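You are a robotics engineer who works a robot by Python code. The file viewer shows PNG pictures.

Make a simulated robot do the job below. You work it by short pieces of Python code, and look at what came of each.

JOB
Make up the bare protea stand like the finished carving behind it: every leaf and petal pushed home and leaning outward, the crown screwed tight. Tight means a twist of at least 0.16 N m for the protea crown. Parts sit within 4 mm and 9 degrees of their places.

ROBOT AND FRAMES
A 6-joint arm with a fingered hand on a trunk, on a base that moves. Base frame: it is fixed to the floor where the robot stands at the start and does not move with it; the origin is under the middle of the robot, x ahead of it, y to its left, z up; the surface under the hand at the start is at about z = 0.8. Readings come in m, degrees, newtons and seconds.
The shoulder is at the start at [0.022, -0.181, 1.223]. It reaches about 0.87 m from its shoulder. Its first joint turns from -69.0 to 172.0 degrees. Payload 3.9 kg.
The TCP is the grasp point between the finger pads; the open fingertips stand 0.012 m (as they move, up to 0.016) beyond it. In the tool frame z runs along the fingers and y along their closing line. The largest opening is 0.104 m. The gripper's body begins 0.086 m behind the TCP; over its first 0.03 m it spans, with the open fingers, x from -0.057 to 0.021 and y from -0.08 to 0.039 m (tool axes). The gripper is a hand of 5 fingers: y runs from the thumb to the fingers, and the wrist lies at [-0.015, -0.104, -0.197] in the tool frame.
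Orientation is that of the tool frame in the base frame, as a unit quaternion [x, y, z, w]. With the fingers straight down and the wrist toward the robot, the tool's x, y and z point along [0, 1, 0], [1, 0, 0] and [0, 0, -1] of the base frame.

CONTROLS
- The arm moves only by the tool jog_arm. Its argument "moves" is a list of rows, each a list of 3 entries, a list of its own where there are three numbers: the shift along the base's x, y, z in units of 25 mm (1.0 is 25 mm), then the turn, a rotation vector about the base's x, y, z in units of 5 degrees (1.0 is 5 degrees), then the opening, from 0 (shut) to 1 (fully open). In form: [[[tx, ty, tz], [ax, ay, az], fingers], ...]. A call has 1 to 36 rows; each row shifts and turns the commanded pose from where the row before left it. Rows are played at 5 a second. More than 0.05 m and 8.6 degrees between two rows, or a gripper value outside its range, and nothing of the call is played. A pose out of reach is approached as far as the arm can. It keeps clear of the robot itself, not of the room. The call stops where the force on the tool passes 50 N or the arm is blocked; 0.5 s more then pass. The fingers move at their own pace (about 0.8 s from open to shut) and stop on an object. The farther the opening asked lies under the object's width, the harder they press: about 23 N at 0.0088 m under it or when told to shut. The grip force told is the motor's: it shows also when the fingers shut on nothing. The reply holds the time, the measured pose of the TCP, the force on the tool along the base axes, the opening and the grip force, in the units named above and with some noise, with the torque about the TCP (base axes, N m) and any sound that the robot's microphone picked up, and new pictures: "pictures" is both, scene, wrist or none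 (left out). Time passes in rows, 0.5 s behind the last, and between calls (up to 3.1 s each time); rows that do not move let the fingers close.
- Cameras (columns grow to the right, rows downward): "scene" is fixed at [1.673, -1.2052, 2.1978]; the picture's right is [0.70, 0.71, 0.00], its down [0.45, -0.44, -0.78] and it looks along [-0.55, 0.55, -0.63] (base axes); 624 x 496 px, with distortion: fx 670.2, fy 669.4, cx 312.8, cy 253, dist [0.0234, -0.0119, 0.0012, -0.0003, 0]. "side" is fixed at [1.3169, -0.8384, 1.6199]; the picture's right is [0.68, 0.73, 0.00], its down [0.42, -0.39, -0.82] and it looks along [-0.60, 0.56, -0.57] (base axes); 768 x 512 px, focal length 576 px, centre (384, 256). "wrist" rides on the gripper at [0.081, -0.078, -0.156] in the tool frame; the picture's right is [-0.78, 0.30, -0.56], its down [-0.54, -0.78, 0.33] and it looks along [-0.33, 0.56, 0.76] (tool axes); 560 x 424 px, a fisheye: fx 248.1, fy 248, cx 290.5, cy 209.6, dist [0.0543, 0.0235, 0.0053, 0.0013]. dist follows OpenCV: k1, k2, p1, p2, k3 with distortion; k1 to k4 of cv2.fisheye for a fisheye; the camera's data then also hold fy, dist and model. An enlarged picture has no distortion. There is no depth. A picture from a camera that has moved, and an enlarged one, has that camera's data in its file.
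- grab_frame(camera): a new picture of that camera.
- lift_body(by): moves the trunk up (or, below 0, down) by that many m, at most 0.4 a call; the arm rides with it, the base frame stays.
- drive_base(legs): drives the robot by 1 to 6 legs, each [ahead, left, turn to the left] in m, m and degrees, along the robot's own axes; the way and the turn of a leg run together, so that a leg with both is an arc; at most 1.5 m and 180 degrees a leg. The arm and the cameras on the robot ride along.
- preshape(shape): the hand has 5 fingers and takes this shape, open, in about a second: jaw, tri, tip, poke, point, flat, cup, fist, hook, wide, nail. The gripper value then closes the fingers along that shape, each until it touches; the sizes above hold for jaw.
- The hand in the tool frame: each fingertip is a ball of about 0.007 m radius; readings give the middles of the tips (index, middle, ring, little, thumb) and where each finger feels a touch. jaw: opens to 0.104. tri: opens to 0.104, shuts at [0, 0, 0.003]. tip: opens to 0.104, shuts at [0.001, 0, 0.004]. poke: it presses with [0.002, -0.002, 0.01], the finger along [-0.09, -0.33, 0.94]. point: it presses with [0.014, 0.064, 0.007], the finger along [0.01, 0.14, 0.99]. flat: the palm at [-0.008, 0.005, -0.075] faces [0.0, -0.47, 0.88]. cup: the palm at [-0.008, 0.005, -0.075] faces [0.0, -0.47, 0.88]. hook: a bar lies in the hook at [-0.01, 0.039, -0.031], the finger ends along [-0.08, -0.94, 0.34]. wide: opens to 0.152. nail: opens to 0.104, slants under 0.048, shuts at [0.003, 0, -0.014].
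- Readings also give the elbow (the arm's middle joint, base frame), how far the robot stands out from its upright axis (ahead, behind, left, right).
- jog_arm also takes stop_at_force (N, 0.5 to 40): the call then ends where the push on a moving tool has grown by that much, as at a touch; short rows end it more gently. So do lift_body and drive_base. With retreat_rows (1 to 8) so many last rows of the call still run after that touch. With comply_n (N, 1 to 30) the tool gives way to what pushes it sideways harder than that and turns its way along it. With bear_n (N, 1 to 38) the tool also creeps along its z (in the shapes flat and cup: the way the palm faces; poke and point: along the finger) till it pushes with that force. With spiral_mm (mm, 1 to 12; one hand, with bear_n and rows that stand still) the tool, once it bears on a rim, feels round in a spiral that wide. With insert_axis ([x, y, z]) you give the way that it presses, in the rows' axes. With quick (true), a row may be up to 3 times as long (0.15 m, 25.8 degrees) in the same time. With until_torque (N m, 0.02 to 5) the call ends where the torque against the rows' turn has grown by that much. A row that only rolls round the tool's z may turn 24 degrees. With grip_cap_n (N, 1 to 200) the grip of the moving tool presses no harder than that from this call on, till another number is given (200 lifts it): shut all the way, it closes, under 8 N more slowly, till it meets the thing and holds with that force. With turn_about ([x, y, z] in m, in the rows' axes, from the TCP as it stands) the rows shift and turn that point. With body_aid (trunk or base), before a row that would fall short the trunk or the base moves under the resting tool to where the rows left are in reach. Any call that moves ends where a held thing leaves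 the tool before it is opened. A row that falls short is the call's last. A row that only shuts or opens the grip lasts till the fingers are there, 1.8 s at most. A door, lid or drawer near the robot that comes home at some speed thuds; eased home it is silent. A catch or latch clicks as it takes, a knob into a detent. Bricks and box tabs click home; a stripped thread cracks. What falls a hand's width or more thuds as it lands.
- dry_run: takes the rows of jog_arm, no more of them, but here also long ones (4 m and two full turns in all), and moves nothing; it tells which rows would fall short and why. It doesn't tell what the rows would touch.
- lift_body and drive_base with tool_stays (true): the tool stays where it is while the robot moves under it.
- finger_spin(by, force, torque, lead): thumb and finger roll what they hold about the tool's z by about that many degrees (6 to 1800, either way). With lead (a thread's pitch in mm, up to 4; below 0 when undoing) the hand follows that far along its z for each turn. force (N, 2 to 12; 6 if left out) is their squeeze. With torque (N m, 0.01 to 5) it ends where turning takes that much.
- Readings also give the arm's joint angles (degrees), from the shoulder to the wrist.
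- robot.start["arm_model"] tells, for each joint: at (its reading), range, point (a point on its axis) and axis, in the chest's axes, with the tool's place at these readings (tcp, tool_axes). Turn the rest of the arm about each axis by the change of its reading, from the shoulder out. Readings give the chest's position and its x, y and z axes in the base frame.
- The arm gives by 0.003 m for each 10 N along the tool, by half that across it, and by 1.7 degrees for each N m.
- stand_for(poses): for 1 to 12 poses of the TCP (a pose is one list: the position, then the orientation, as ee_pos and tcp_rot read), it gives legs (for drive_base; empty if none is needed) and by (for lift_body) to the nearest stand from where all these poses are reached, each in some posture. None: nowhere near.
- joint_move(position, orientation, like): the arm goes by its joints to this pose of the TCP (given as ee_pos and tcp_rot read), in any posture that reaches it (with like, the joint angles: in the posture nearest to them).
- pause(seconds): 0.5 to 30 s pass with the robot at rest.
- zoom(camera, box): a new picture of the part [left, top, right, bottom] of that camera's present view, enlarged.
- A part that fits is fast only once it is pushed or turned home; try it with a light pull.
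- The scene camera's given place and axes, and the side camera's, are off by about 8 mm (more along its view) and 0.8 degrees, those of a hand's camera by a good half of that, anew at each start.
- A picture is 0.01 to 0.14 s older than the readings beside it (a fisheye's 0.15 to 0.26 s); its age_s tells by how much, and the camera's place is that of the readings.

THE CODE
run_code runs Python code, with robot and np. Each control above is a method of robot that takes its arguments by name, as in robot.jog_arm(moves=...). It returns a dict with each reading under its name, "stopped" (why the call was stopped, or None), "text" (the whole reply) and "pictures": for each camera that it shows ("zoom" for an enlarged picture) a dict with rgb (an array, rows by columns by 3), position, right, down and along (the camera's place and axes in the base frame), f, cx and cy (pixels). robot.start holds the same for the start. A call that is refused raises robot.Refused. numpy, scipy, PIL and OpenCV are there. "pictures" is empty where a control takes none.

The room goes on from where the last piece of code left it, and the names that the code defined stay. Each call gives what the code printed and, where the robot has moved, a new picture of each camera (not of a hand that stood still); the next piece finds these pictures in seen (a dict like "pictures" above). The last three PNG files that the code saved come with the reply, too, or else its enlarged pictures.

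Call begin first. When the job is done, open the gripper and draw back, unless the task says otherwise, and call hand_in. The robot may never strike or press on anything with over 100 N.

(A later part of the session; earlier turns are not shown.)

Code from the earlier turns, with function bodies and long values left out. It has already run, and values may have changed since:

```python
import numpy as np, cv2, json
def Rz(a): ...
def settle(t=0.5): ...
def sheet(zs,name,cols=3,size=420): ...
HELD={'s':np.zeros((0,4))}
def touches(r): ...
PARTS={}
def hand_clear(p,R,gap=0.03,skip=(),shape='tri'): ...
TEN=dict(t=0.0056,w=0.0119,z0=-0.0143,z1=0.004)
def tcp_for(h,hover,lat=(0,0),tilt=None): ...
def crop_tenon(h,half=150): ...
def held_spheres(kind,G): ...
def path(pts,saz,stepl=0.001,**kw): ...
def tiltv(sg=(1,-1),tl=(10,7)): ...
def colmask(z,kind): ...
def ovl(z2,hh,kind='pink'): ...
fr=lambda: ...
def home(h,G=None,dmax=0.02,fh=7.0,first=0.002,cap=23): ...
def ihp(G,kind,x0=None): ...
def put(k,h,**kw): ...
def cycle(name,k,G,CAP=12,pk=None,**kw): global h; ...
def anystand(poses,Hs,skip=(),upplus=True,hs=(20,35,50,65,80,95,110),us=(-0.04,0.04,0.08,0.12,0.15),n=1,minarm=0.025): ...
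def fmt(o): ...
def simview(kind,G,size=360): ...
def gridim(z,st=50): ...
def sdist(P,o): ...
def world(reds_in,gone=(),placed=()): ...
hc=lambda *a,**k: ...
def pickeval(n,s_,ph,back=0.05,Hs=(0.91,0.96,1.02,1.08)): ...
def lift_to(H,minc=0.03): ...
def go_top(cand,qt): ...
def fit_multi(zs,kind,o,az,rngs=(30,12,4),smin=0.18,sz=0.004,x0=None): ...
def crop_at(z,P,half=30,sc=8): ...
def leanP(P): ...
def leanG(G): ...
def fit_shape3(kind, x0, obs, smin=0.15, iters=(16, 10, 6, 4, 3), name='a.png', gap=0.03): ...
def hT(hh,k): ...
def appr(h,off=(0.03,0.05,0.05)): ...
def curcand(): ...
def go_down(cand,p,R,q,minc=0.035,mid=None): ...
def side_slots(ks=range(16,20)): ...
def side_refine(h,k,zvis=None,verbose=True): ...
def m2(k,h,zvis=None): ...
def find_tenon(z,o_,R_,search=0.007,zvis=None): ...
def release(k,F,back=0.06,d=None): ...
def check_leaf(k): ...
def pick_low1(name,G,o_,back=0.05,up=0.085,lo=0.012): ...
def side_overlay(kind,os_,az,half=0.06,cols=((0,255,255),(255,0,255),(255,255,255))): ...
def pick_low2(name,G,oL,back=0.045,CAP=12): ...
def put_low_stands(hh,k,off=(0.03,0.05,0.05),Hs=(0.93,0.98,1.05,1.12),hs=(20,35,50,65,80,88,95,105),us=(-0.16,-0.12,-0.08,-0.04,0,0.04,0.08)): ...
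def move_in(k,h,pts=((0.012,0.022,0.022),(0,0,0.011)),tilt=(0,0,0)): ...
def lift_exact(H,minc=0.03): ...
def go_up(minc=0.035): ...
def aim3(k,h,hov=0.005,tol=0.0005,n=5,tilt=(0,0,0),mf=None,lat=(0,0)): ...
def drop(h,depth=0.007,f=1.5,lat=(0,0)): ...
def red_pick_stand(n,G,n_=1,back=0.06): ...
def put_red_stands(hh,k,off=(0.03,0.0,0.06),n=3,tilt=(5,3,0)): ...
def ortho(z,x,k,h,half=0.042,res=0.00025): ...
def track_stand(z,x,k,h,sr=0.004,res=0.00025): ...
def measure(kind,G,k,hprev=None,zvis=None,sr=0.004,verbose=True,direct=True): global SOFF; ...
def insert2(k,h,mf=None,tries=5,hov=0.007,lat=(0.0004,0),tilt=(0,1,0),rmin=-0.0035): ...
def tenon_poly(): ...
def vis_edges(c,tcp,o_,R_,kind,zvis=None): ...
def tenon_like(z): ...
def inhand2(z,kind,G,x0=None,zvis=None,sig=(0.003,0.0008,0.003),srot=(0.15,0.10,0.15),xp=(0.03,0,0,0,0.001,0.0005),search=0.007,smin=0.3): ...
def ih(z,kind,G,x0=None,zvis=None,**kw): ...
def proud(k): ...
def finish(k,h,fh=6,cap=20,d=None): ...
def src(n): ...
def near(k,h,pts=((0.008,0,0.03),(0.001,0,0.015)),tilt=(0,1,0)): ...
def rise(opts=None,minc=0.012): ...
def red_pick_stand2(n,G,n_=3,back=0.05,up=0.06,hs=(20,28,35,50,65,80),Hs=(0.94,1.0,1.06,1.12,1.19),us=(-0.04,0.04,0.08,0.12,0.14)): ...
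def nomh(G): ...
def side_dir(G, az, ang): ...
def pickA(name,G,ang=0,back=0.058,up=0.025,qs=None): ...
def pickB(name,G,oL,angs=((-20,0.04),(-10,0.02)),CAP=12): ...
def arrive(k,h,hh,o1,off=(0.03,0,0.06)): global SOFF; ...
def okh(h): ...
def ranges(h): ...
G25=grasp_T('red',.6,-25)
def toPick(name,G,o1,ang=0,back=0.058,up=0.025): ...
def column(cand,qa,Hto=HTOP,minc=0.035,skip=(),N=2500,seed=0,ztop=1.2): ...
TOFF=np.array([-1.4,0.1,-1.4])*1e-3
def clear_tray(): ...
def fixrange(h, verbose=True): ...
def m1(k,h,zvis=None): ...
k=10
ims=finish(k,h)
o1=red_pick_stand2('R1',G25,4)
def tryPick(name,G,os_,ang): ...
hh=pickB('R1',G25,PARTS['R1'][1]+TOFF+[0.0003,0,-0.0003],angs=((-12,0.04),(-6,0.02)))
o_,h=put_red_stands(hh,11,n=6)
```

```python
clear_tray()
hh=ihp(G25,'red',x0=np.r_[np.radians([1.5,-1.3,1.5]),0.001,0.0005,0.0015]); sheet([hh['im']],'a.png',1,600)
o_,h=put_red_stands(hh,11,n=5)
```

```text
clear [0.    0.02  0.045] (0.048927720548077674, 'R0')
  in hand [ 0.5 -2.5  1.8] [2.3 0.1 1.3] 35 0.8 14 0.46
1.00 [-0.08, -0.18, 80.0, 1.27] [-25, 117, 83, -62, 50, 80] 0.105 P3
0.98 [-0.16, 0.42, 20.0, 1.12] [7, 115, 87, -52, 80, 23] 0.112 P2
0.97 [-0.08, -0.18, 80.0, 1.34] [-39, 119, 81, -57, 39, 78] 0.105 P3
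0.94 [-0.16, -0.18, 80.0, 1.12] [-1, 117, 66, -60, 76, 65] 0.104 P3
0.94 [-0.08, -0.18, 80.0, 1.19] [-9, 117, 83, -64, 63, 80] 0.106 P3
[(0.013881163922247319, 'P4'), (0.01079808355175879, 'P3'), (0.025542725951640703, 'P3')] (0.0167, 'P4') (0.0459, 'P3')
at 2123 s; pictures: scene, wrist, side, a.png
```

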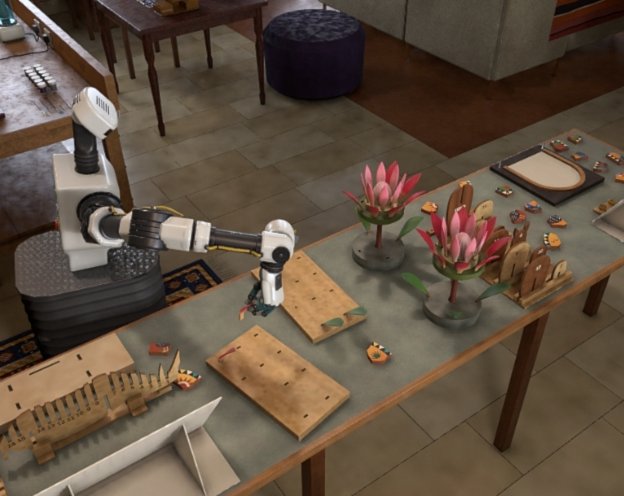

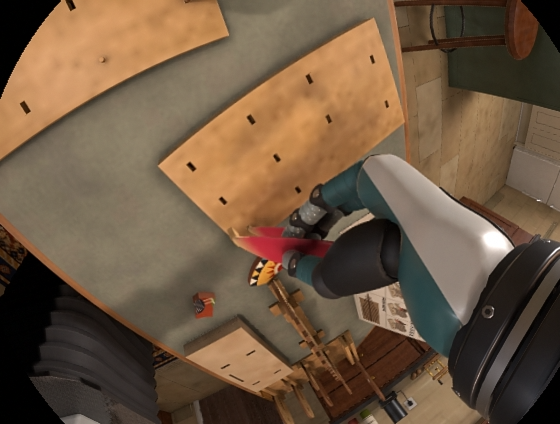

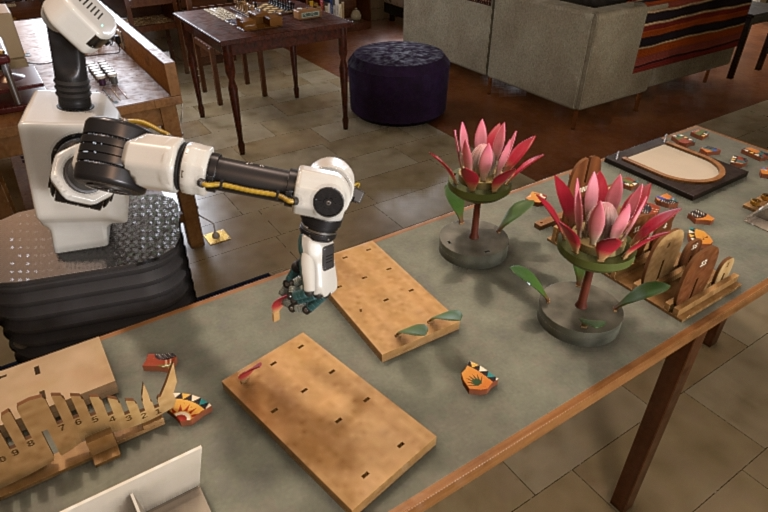

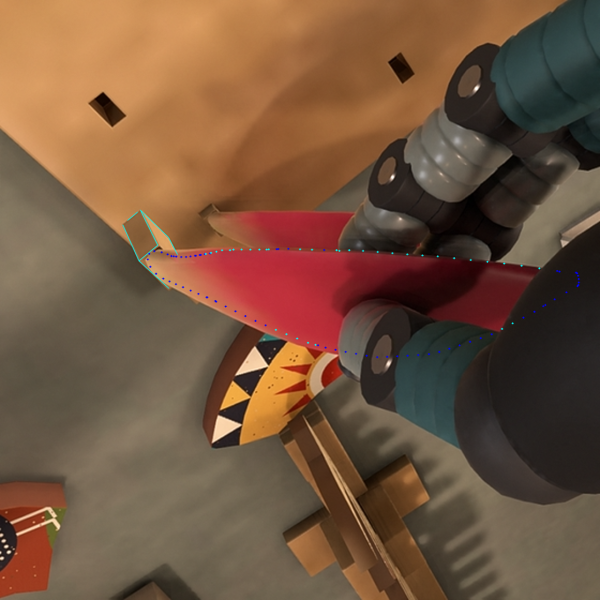

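```python
def tryArrive(k,hh,os_):
    for x in os_:
        try: return arrive(k,hT(hh,k),hh,x)
        except AssertionError as e:
            print('skip',fmt([x]),e)
            if str(e) not in ('no drive','no way down'): raise
    raise RuntimeError('no stand')
k=11; h=tryArrive(k,hh,o_); h0=h
h=near(k,h); h=fixrange(h); print(ranges(h))
sheet([h0['im'],h['im'],crop_tenon(h,170)],'a.png',3,520)
```

```text
(0.02554320850144261, 'P3')
err [29.6 -1.1 57.6] rot [-0.   0.2 -1.2] | hand [ 1.2 -1.9  2.5] [0.9 0.9 1.3] 20 0.6 14 0.44 | stand [-2.5 -0.5 -0.2 -0. ] [11, 12] 
  move [(0.0127, 'P3'), (0.0154, 'P4'), (0.035, 'crown')]
err [ 8.7  2.8 31.8] rot [ 1.2  1.  -0.7] | hand [ 0.9 -0.7  2.4] [1.9 0.4 0.9] 25 1.5 14 0.41 | stand [-1.5  0.7 -0.  -0. ] [11, 12] trk [ 0.07 -0.1 ] 0.56
  move [(0.0107, 'P4'), (0.0114, 'P3'), (0.0277, 'crown')]
err [ 0.7 -3.1 14.9] rot [-1.9  0.2  2.4] | hand [ 0.  -3.6  2.4] [2.7 0.  1. ] 29 1.4 14 0.44 | stand [-2.1  0.8  0.   0. ] [11, 12] trk [ 0.31 -0.23] 0.74
   known range [ 1.43 -0.78 18.46] depth -4.3 ray [-0.17 -0.54 -0.82]
[254.5 250.2 250.9]
at 2148 s; pictures: scene, wrist, side, a.png
```

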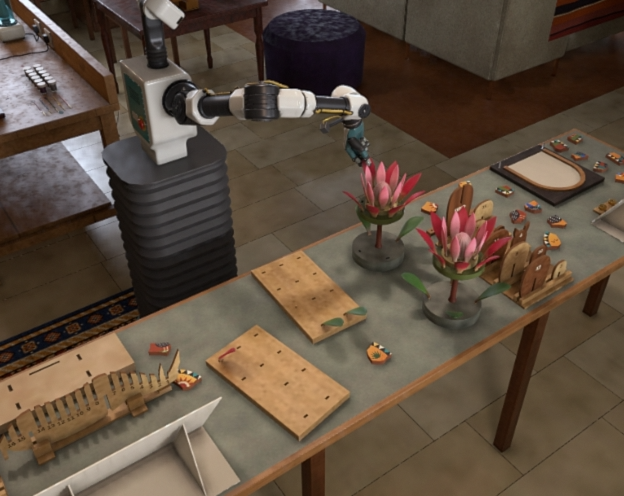

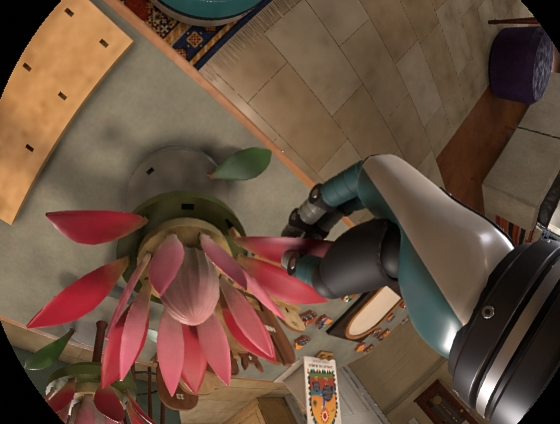

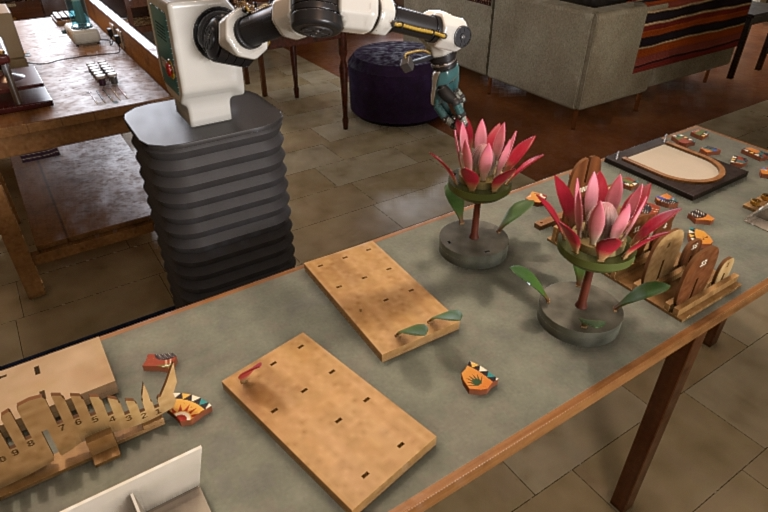

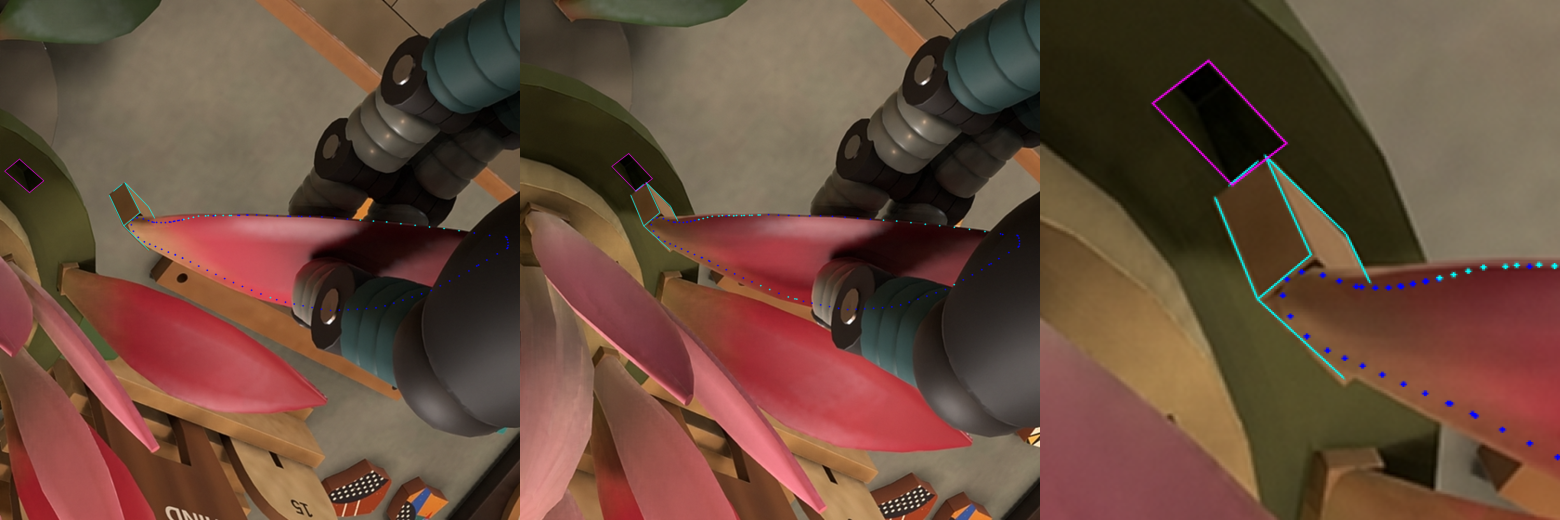

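```python
h,ims,ok=insert2(k,h,mf=m1,lat=(0.0007,0.0003)); print(ok,ranges(h)); sheet(ims[-5:]+[h['im']],'a.png',3,480)
```

```text
err [-0.9 -1.7  4.3] rot [-0.5  1.1 -0.5] | hand [ 0.2 -3.4  2.8] [2.2 0.2 1.6] 28 1.0 14 0.54 | stand [-2.1  0.8  0.   0. ] ['t'] TRACKED 0.67
   known range [0.08 0.79 8.27] depth -4.8 ray [-0.21 -0.52 -0.83]
err [-0.9 -0.7  3.4] rot [ 1.   1.8 -2. ] | hand [ 0.9 -1.2  2.8] [1.6 0.3 1.2] 28 1.2 14 0.33 | stand [-0.9 -0.6  0.   0. ] ['t'] TRACKED 0.65
   known range [-0.26  0.91  5.98] depth -3.1 ray [-0.22 -0.51 -0.83]
err [ 1.5 -0.   6.4] rot [ 0.6  1.1 -0.1] | hand [ 0.9 -1.1  2.4] [1.5 0.2 0.6] 27 1.5 14 0.3 | stand [-0.8  0.3  0.   0. ] ['t'] TRACKED 0.86
   known range [1.9  1.17 8.35] depth -2.3 ray [-0.19 -0.52 -0.83]
err [ 0.3 -0.2  4.1] rot [0.8 1.1 0.1] | hand [ 0.9 -1.1  2.2] [1.4 0.3 0.9] 26 2.1 14 0.33 | stand [-2.  -0.3  0.   0. ] ['t'] TRACKED 0.87
   known range [0.83 1.09 6.28] depth -2.6 ray [-0.18 -0.52 -0.84]
STOPPED stopped in row 14: the force on the tool changed by as much as was asked; the commanded pose now lies on the row's line, as far along as the tool got
  drop True 7.4 [0.7 0.2 0.5]
err [-1.2 -6.1 -4.5] rot [-1.7  1.   1.2] | hand [ 1.1 -3.7  3. ] [1.7 0.2 2.5] 28 1.0 14 0.54 | stand [-1.2 -0.   0.   0. ] ['t'] TRACKED 0.85
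   known range [-0.12 -3.05  0.26] depth -5.7 ray [-0.19 -0.53 -0.83]
err [-0.6 -2.2 -4.2] rot [-1.   1.   0.7] | hand [ 1.1 -2.8  2.9] [1.8 0.1 2.4] 28 0.9 14 0.49 | stand [-2.1  1.1  0.   0. ] ['t'] TRACKED 0.83
   known range [ 0.25  0.46 -0.07] depth -5.0 ray [-0.18 -0.53 -0.83]
STOPPED stopped in row 6: the force on the tool changed by as much as was asked; the commanded pose now lies on the row's line, as far along as the tool got
  down True 1.0 [0.4 0.  0.7]
err [-2.4 -2.2 -4.5] rot [-0.8  2.5  1.1] | hand [ 2.4 -2.7  1.9] [1.8 0.1 2.8] 26 0.7 14 0.72 | stand [-1.7  0.3  0.   0. ] ['t'] TRACKED 0.80
   known range [-1.42  0.41 -0.5 ] depth -4.9 ray [-0.19 -0.53 -0.82]
err [ 0.3 -1.8  1.4] rot [-0.8  1.8  1.5] | hand [ 1.6 -3.1  1.9] [1.8 0.2 2.6] 26 0.9 14 0.41 | stand [-0.1  1.4  0.   0. ] ['t'] TRACKED 0.78
   known range [1.27 1.01 5.71] depth -5.2 ray [-0.2  -0.53 -0.82]
err [ 2.  -4.5  1.1] rot [-2.   0.1  1.1] | hand [ 0.5 -3.8  3.5] [1.1 0.1 1.7] 27 1.2 14 0.51 | stand [-1.7 -0.2  0.   0. ] ['t'] TRACKED 0.82
   known range [ 2.99 -1.67  5.57] depth -5.4 ray [-0.18 -0.53 -0.83]
err [-0.5 -2.8  4.1] rot [-0.2  0.7  0.2] | hand [ 0.2 -4.2  3.5] [1.3 0.2 2.4] 28 0.7 14 0.48 | stand [-1.4  0.8  0.   0. ] ['t'] TRACKED 0.74
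   known range [0.79 0.46 9.52] depth -6.4 ray [-0.2  -0.5  -0.84]
err [0.1 2.  3.6] rot [ 2.5  1.6 -0.5] | hand [ 0.5 -1.6  2.1] [1.  0.3 1.4] 25 1.5 14 0.42 | stand [-1.4  0.8  0.   0. ] ['t'] TRACKED 0.68
   known range [0.78 3.71 6.52] depth -3.5 ray [-0.21 -0.49 -0.84]
err [ 0.6 -1.1  5.8] rot [-0.9  0.5  0.1] | hand [ 0.1 -2.3  2.8] [ 2.  -0.1  2.2] 26 1.2 14 0.32 | stand [0.9 0.6 0.  0. ] ['t'] TRACKED 0.74
   known range [1.48 1.23 9.49] depth -4.5 ray [-0.2  -0.53 -0.83]
err [ 0.1 -4.   1.9] rot [-1.5 -0.3  0.2] | hand [-0.5 -2.8  3.5] [ 1.8 -0.3  1.6] 25 1.3 14 0.6 | stand [-1.2  0.8  0.   0. ] ['t'] TRACKED 0.82
   known range [ 1.04 -1.5   5.77] depth -4.7 ray [-0.19 -0.53 -0.82]
False [254.2 249.5 250.2]
at 2169 s; pictures: scene, wrist, side, a.png
```

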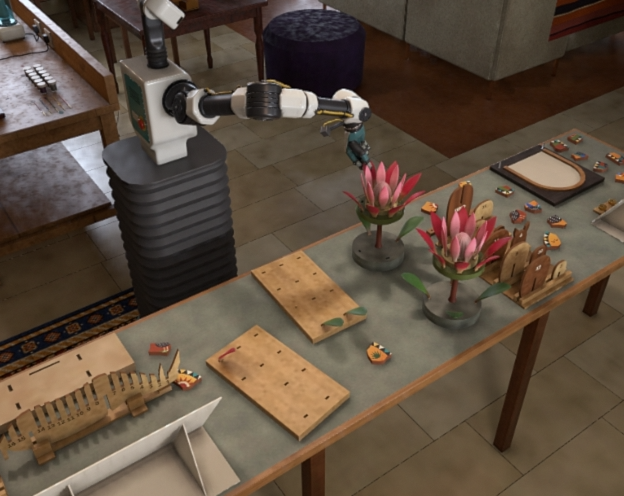

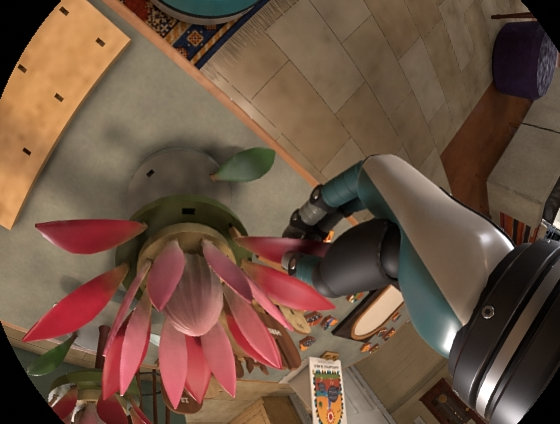

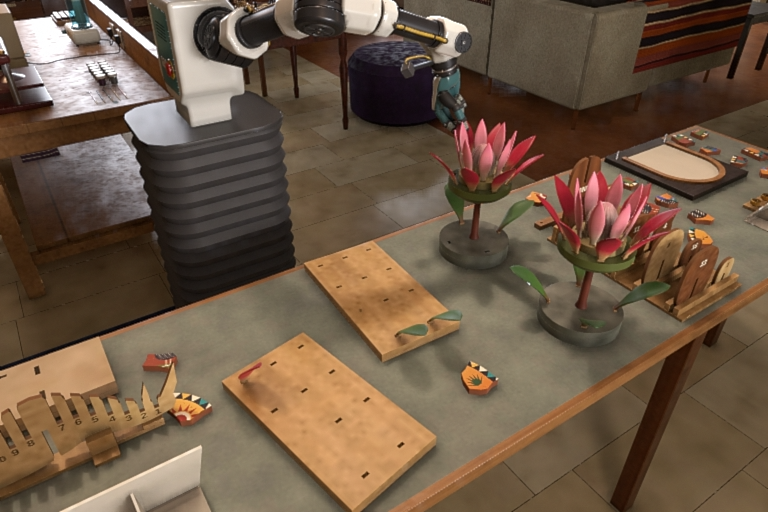

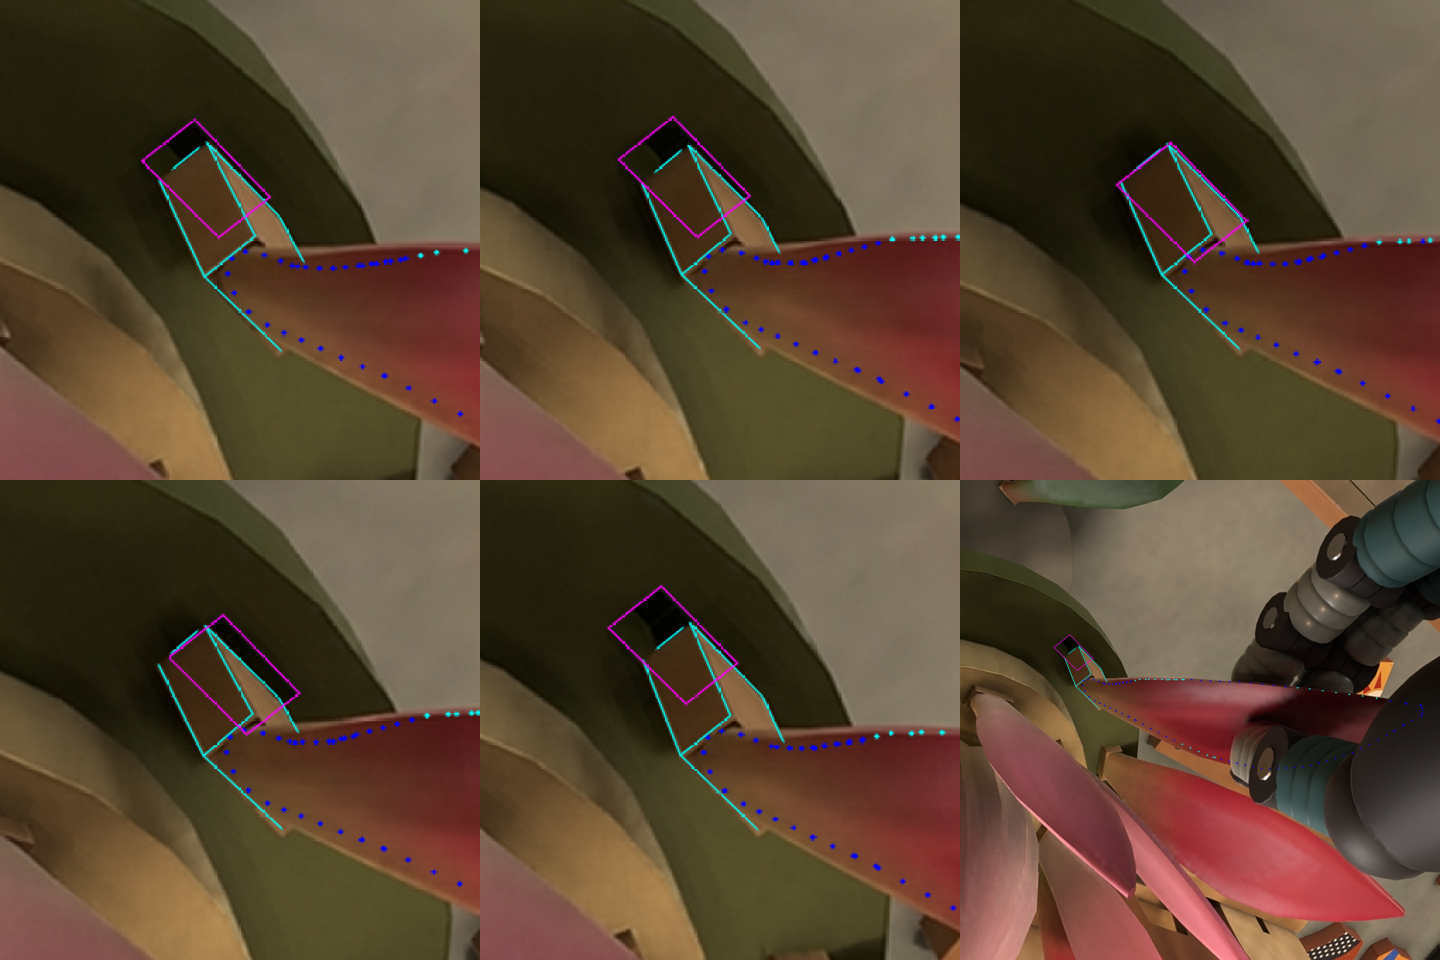

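```python
def bearing(h):
    oT,RT=h['T']; b=oT+RT.apply([0,0,TEN['z0']]); cam=np.array([0.081,-0.078,-0.156]); u=(b-cam); u=u/np.linalg.norm(u); return (cam+u*0.25)*1000
for i in range(6):
    r=settle(); h=measure('red',G25,k,h,verbose=False); h=fixrange(h,False); print(bearing(h).round(2),(h['e2']*1000).round(2),h['rot'].round(1),r['finger_gap'],r['grasp_force'],touches(r))
```

```text
[33.01 18.74 69.47] [ 1.06 -1.63  5.84] [-1.5 -0.3  0.2] 0.0052 11.7 ['touch: [[0.0077, 0.0033, 0.003], [-0.0076, 0.0019, 0.0018], -, -, [0.0005, -0.003, 0.0032]]']
[33.01 18.74 69.48] [ 1.05 -1.62  5.8 ] [-1.5 -0.3  0.3] 0.0052 12.3 ['touch: [[0.0085, 0.0031, 0.0033], [-0.0076, 0.0021, 0.0023], -, -, [-0.0001, -0.003, 0.003]]']
[33.01 18.74 69.47] [ 1.05 -1.6   5.81] [-1.5 -0.3  0.2] 0.0052 12.0 ['touch: [[0.0084, 0.0028, 0.003], [-0.0078, 0.002, 0.0022], -, -, [0.0006, -0.0032, 0.0038]]']
[33.01 18.74 69.47] [ 1.06 -1.57  5.83] [-1.6 -0.4  0.1] 0.0052 12.3 ['touch: [[0.0078, 0.0031, 0.003], [-0.0082, 0.0027, 0.0029], -, -, [0.0002, -0.0028, 0.0021]]']
[33.   18.76 69.46] [ 1.09 -1.58  5.82] [-1.7 -0.5  0.3] 0.0052 11.8 ['touch: [[0.0087, 0.0028, 0.0025], [-0.0084, 0.0019, 0.0025], -, -, [-0.0003, -0.0034, 0.0027]]']
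[33.01 18.72 69.48] [ 1.03 -1.6   5.83] [-1.5 -0.3  0.3] 0.0052 12.6 ['touch: [[0.0085, 0.0032, 0.0029], [-0.0083, 0.0021, 0.0019], -, -, [-0.0001, -0.0031, 0.0026]]']
at 2172 s; pictures: scene, wrist, side, 2550_zoom.png, 2552_zoom.png, 2553_zoom.png
```

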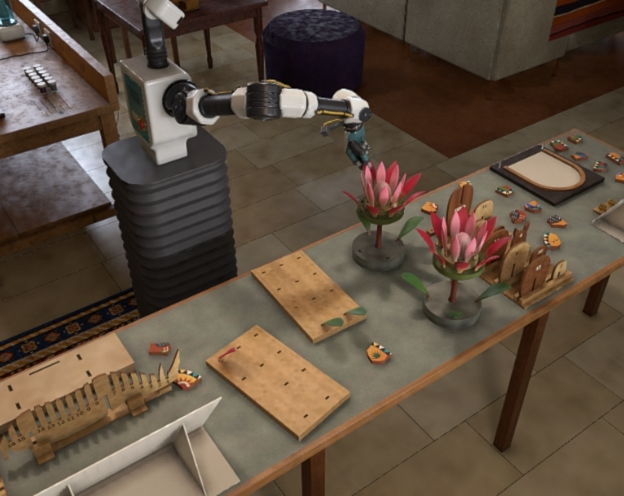

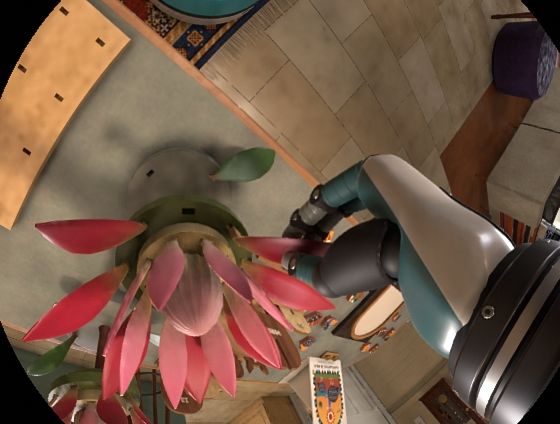

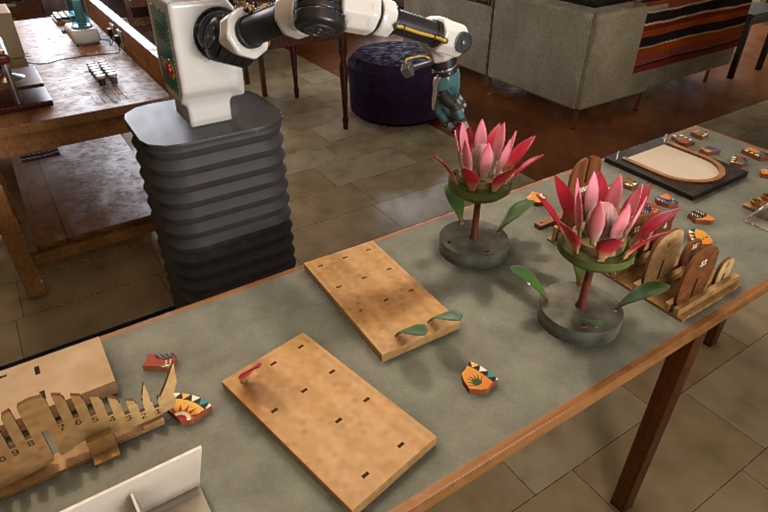

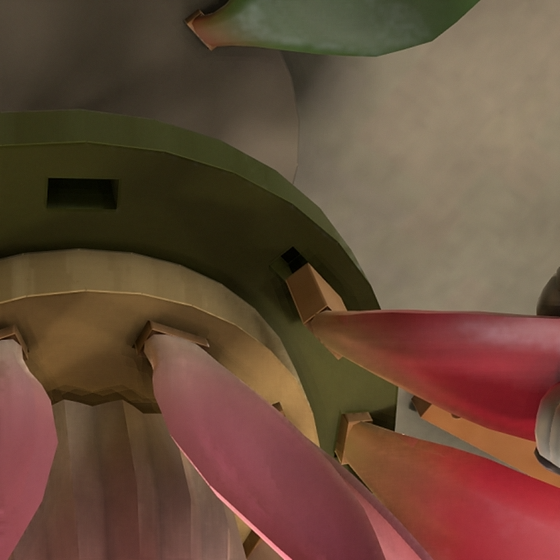

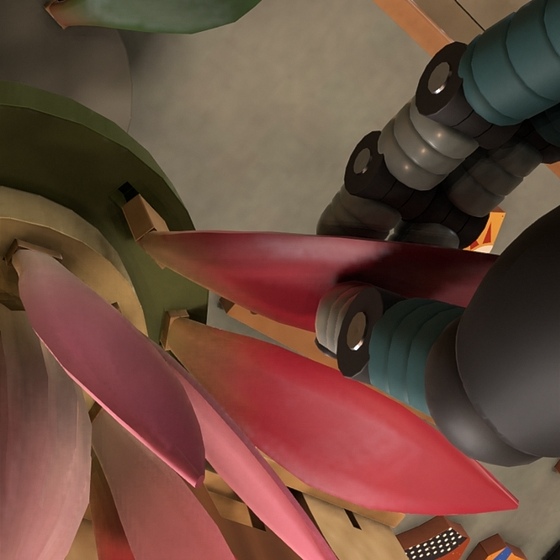

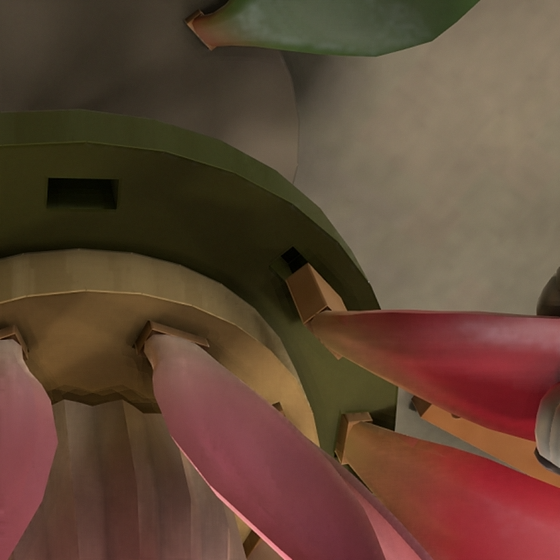

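```python
def creep(k,h,mf,lat=(0.0005,0),n=14,f=1.8):
    lat=np.array(lat); saz=h['slot'][1]; ims=[]
    for i in range(n):
        e=h['e2']; dl=lat-e[:2]; off=np.abs(dl).max()
        if e[2]<-0.0035: return h,ims,True
        if not okh(h): print('doubtful'); return h,ims,False
        if off<0.0011: dz=-min(0.003,max(0.002,e[2]-0.001))
        else: dz=np.clip(0.003-e[2],-0.002,0.0015) if e[2]>-0.001 else -0.0015
        if e[2]<0: dl=np.clip(dl,-0.0007,0.0007)
        r=path([[*np.clip(dl,-0.003,0.003),0],[0,0,dz]] if dz<0 else [[0,0,dz],[*np.clip(dl,-0.003,0.003),0]],saz,stepl=0.0008,stop_at_force=f); F=Rz(saz).inv().apply(settle()['mean force'])
        h=mf(k,h,zvis=(TEN['z0']-(e[2]+dz)+0.001) if e[2]+dz<-0.002 and not r['stopped'] else None); print('  step',round(dz*1000,1),bool(r['stopped']),F.round(1),(h['e2']*1000).round(1),h['rot'].round(1)); ims.append(crop_tenon(h,170))
        if F[2]>3: return h,ims,False
    return h,ims,False
def m1q(k,h,zvis=None): return fixrange(measure(HELD['kind'],HELD['G'],k,h,zvis=zvis,verbose=False),False)
h,ims,ok=creep(k,h,m1q); print(ok); sheet(ims[-8:],'a.png',4,380)
```

```text
step -2.0 False [-0.3 -0.2  0.1] [0.2 0.5 3.1] [-1.6 -0.5  0.9]
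  step -2.1 False [ 0.1 -0.3 -0.5] [-0.8  1.7  2.5] [-1.6  0.5  0.2]
  step 0.5 False [0.2 0.1 0.2] [ 1.2 -1.   1.8] [-1.6  0.5 -0.2]
  step -2.0 False [-0.1 -0.3 -0.4] [-0.5 -1.   0.2] [-1.9  0.3  0.2]
  step -2.0 False [ 0.3 -0.1 -0.3] [-0.  -0.3 -1.3] [-3.1  0.3  0.2]
  step -2.0 False [-0.3 -0.4  0.1] [-0.9 -0.  -2.3] [-1.6  3.  -2.7]
  step -1.5 False [-0.5 -0.2 -0.1] [-0.8 -0.8 -4.7] [-2.1  2.2 -1.7]
True
at 2185 s; pictures: scene, wrist, side, a.png
```

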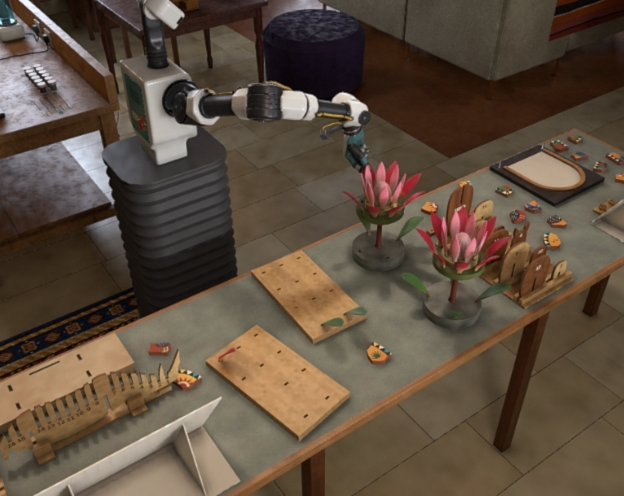

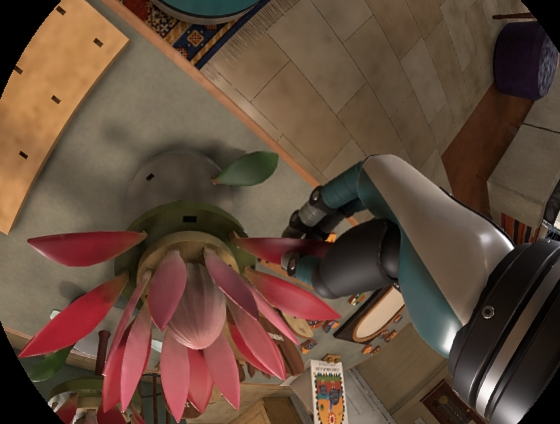

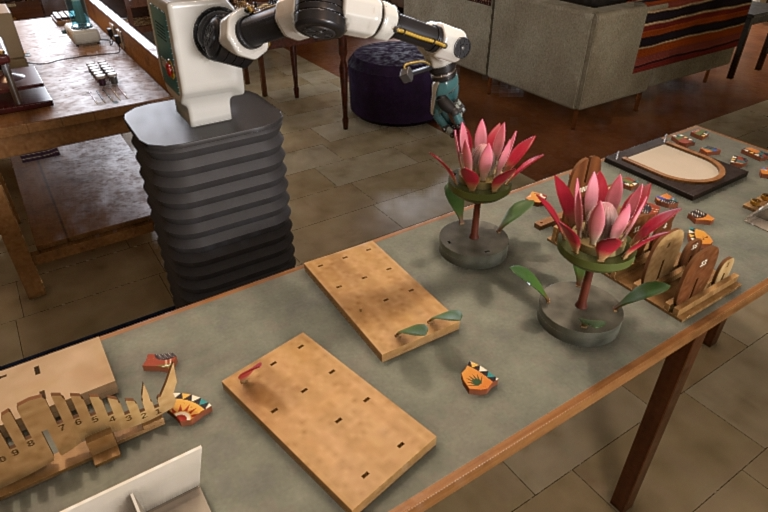

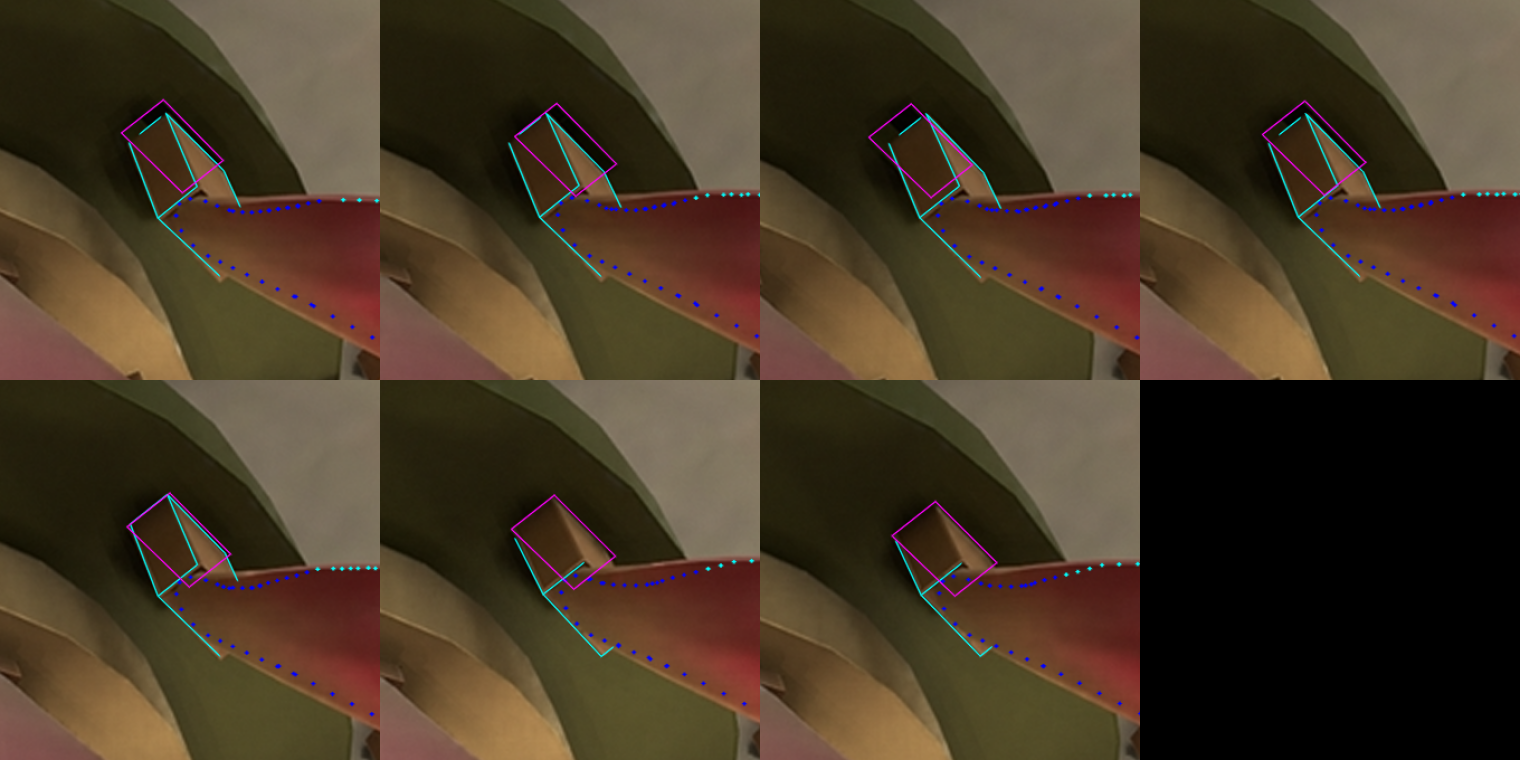

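```python
ims=finish(k,h,fh=6.5); sheet(ims,'a.png',3,480)
```

```text
home 5.1:[0.7, 0.2, 0.9] 4.0:[0.1, 0.6, 0.8] 7.3:[0.0, 0.2, 0.6] 8.5:[0.3, 0.1, -0.1] 11.3:[0.2, 0.3, 1.0] 10.8:[0.0, -0.1, 0.0] 11.6:[0.1, 0.3, 2.5] 12.7:[1.2, -0.1, 5.4] 14.0:[2.6, -0.7, 8.3]
  retreat [ 1.3 -0.4  2.3] [(0.0226, 'P3'), (0.025, 'P4'), (0.0529, 'R2')]
  seat [-2.4 -0.5  0.2 -0.1 -0.2  3. ] [50] 0.55
at 2205 s; pictures: scene, wrist, side, a.png
```

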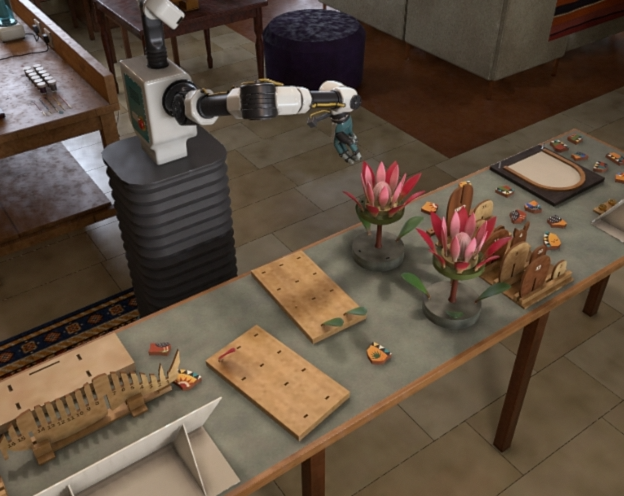

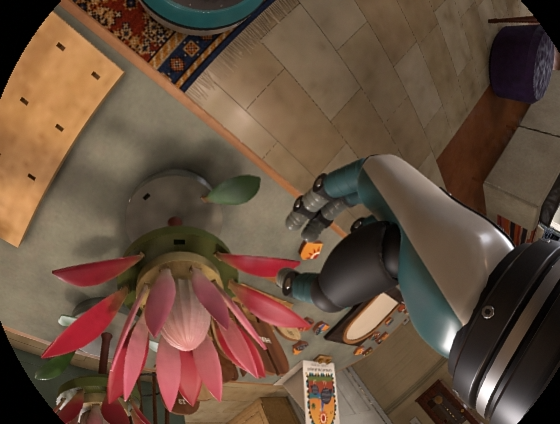

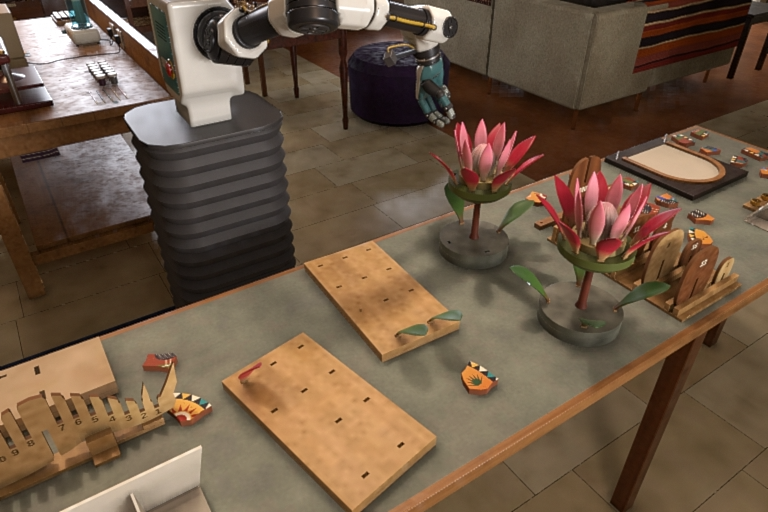

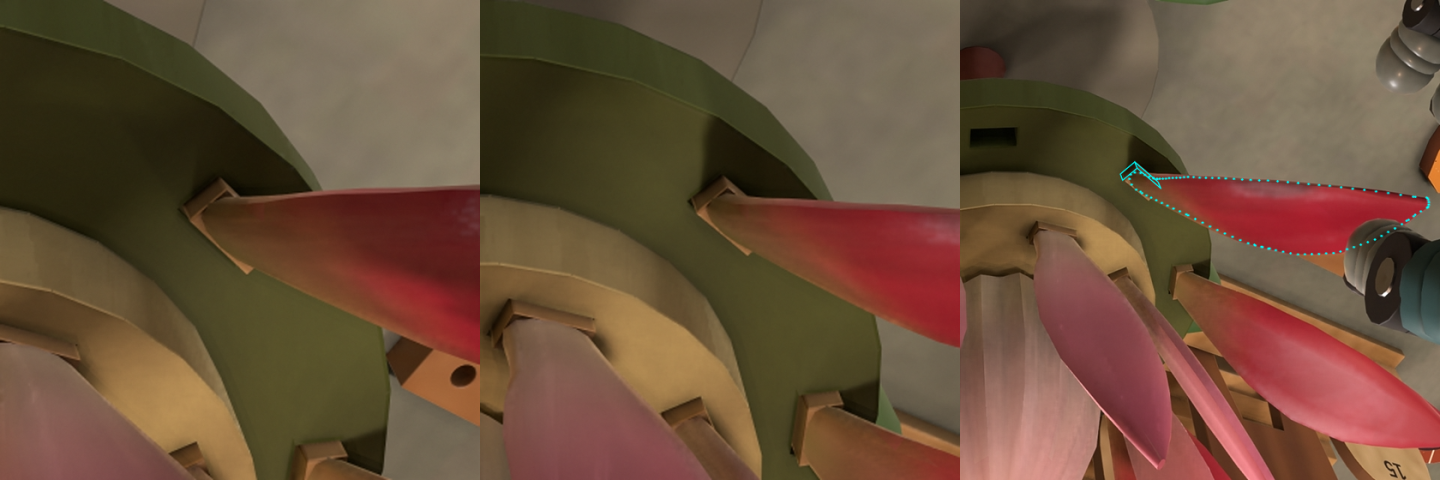

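```python
rise()
o0=red_pick_stand2('R0',G25,4)
for x in o0: print(fmt([x]))
sv=HELD['s']; HELD['s']=held_spheres('red',G25); o12,h_=put_red_stands(nomh(G25),12,n=2); HELD['s']=sv
p,R=tcp_for(h_,-0.016); print(hand_clear(p,R,gap=0.028),hand_clear(p-R.apply([0,0,0.06]),R,gap=0.028))
fm=tryPick('R0',G25,o0,-15)
```

```text
rise [-0.04  -0.001  0.071] 0.027 0.083
0.82 [0.14, -0.6, 65.0, 1.12] [-23, 116, 76, -69, 82, -144] 0.121 dino
0.80 [0.08, -0.0, 20.0, 1.12] [-34, 116, 52, -66, 67, 153] 0.126 dino
0.77 [0.14, -0.6, 65.0, 1.19] [-46, 122, 70, -57, 68, -147] 0.137 dino
0.77 [0.08, -0.0, 20.0, 1.06] [-13, 113, 56, -78, 78, 154] 0.126 dino
1.00 [-0.16, 0.15, 35.0, 1.19] [-18, 121, 81, -36, 73, -18] 0.117 R7
1.00 [-0.08, -0.3, 80.0, 1.12] [-6, 118, 67, -42, 76, 18] 0.110 P1
[(0.013481738381423216, 'P2'), (0.010778493009698836, 'P2'), (0.025343515031326296, 'P3')] (0.0161, 'P2') (0.0442, 'P2')
[(0.0161, 'P2'), (0.0164, 'P3'), (0.0445, 'crown')] [(0.0442, 'P2'), (0.0568, 'R7'), (0.0599, 'P3')]
down (0.04641911670234116, 'R0')
[(0.0228, 'R0'), (0.0651, 't2'), (0.0856, 'table')] 19.6 0.082
[-0.3  4.2  4.  -0.5 -0.   2.9] [79, 49] 0.66
at 2232 s; pictures: scene, wrist, side, a.png
```

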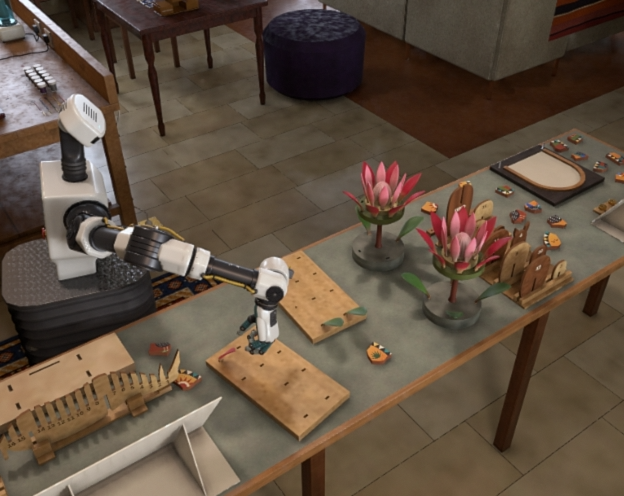

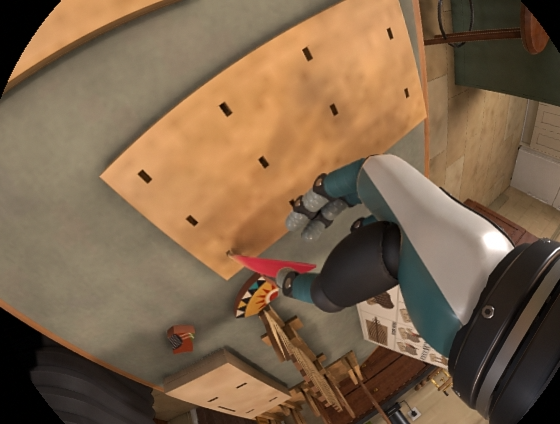

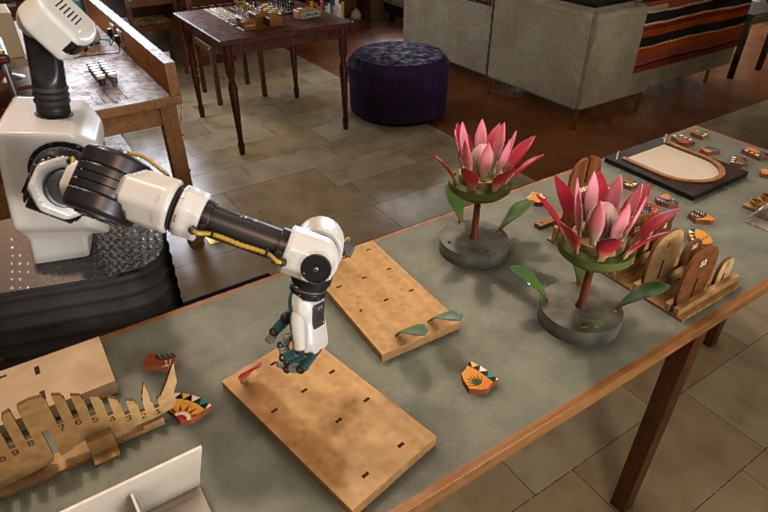

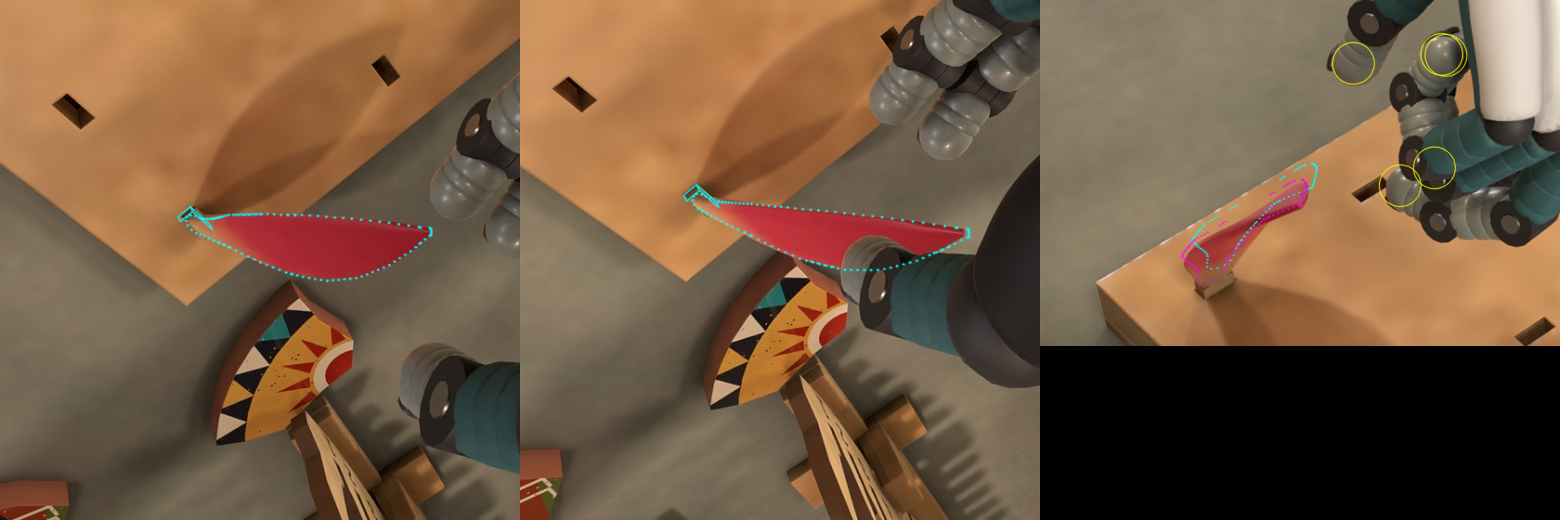

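```python
hh=pickB('R0',G25,PARTS['R0'][1]+TOFF+[0.0006,-0.0003,-0.0005],angs=((-12,0.04),(-6,0.02)))
clear_tray(); hh=ihp(G25,'red',x0=np.r_[np.radians([1.,-1.8,1.5]),0.0012,0.0003,0.0015]); sheet([hh['im']],'b.png',1,500)
o_,h=put_red_stands(hh,12,n=5)
```

```text
in (0.0513, 't2') 0.0141 22.7 0.078
  in (0.0403, 't2') 0.0114 25.0 0.072
  in (0.0275, 't2') -0.0037 27.8 0.063
  closed 0.0039 12.1 [-0.54, 0.02, 0.11] ['touch: [[0.008, 0.0029, 0.0041], [-0.0086, 0.003, 0.0033], -, -, [0.0008, -0.0026, 0.0034]]']
  lift [(0.0361, 'table'), (0.0365, 'toy2'), (0.0894, 'dino')]
  in hand [ 0.7 -2.3 -1.8] [-0.8  0.9  1.9] 27 1.3 14 0.54
  clear [0.    0.02  0.045] (0.04923803961311846, 'toy2')
  in hand [ 1.1 -2.2 -2.8] [-1.2  1.2  2.3] 29 0.8 14 0.32
1.00 [-0.16, -0.0, 50.0, 1.19] [-17, 119, 79, -38, 71, -2] 0.117 R7
1.00 [-0.16, -0.0, 50.0, 1.12] [-4, 121, 77, -38, 81, 1] 0.116 R7
1.00 [-0.16, 0.15, 35.0, 1.27] [-34, 122, 80, -31, 63, -21] 0.121 R7
1.00 [-0.16, 0.15, 35.0, 1.19] [-19, 122, 80, -35, 74, -15] 0.120 R7
1.00 [-0.08, -0.15, 65.0, 1.12] [2, 119, 85, -45, 76, 22] 0.110 P1
[(0.011929828242366027, 'P2'), (0.010746905440600262, 'P2'), (0.026822443608356134, 'P2')] (0.0149, 'P2') (0.0435, 'P2')
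at 2252 s; pictures: scene, wrist, side, a.png, b.png
```

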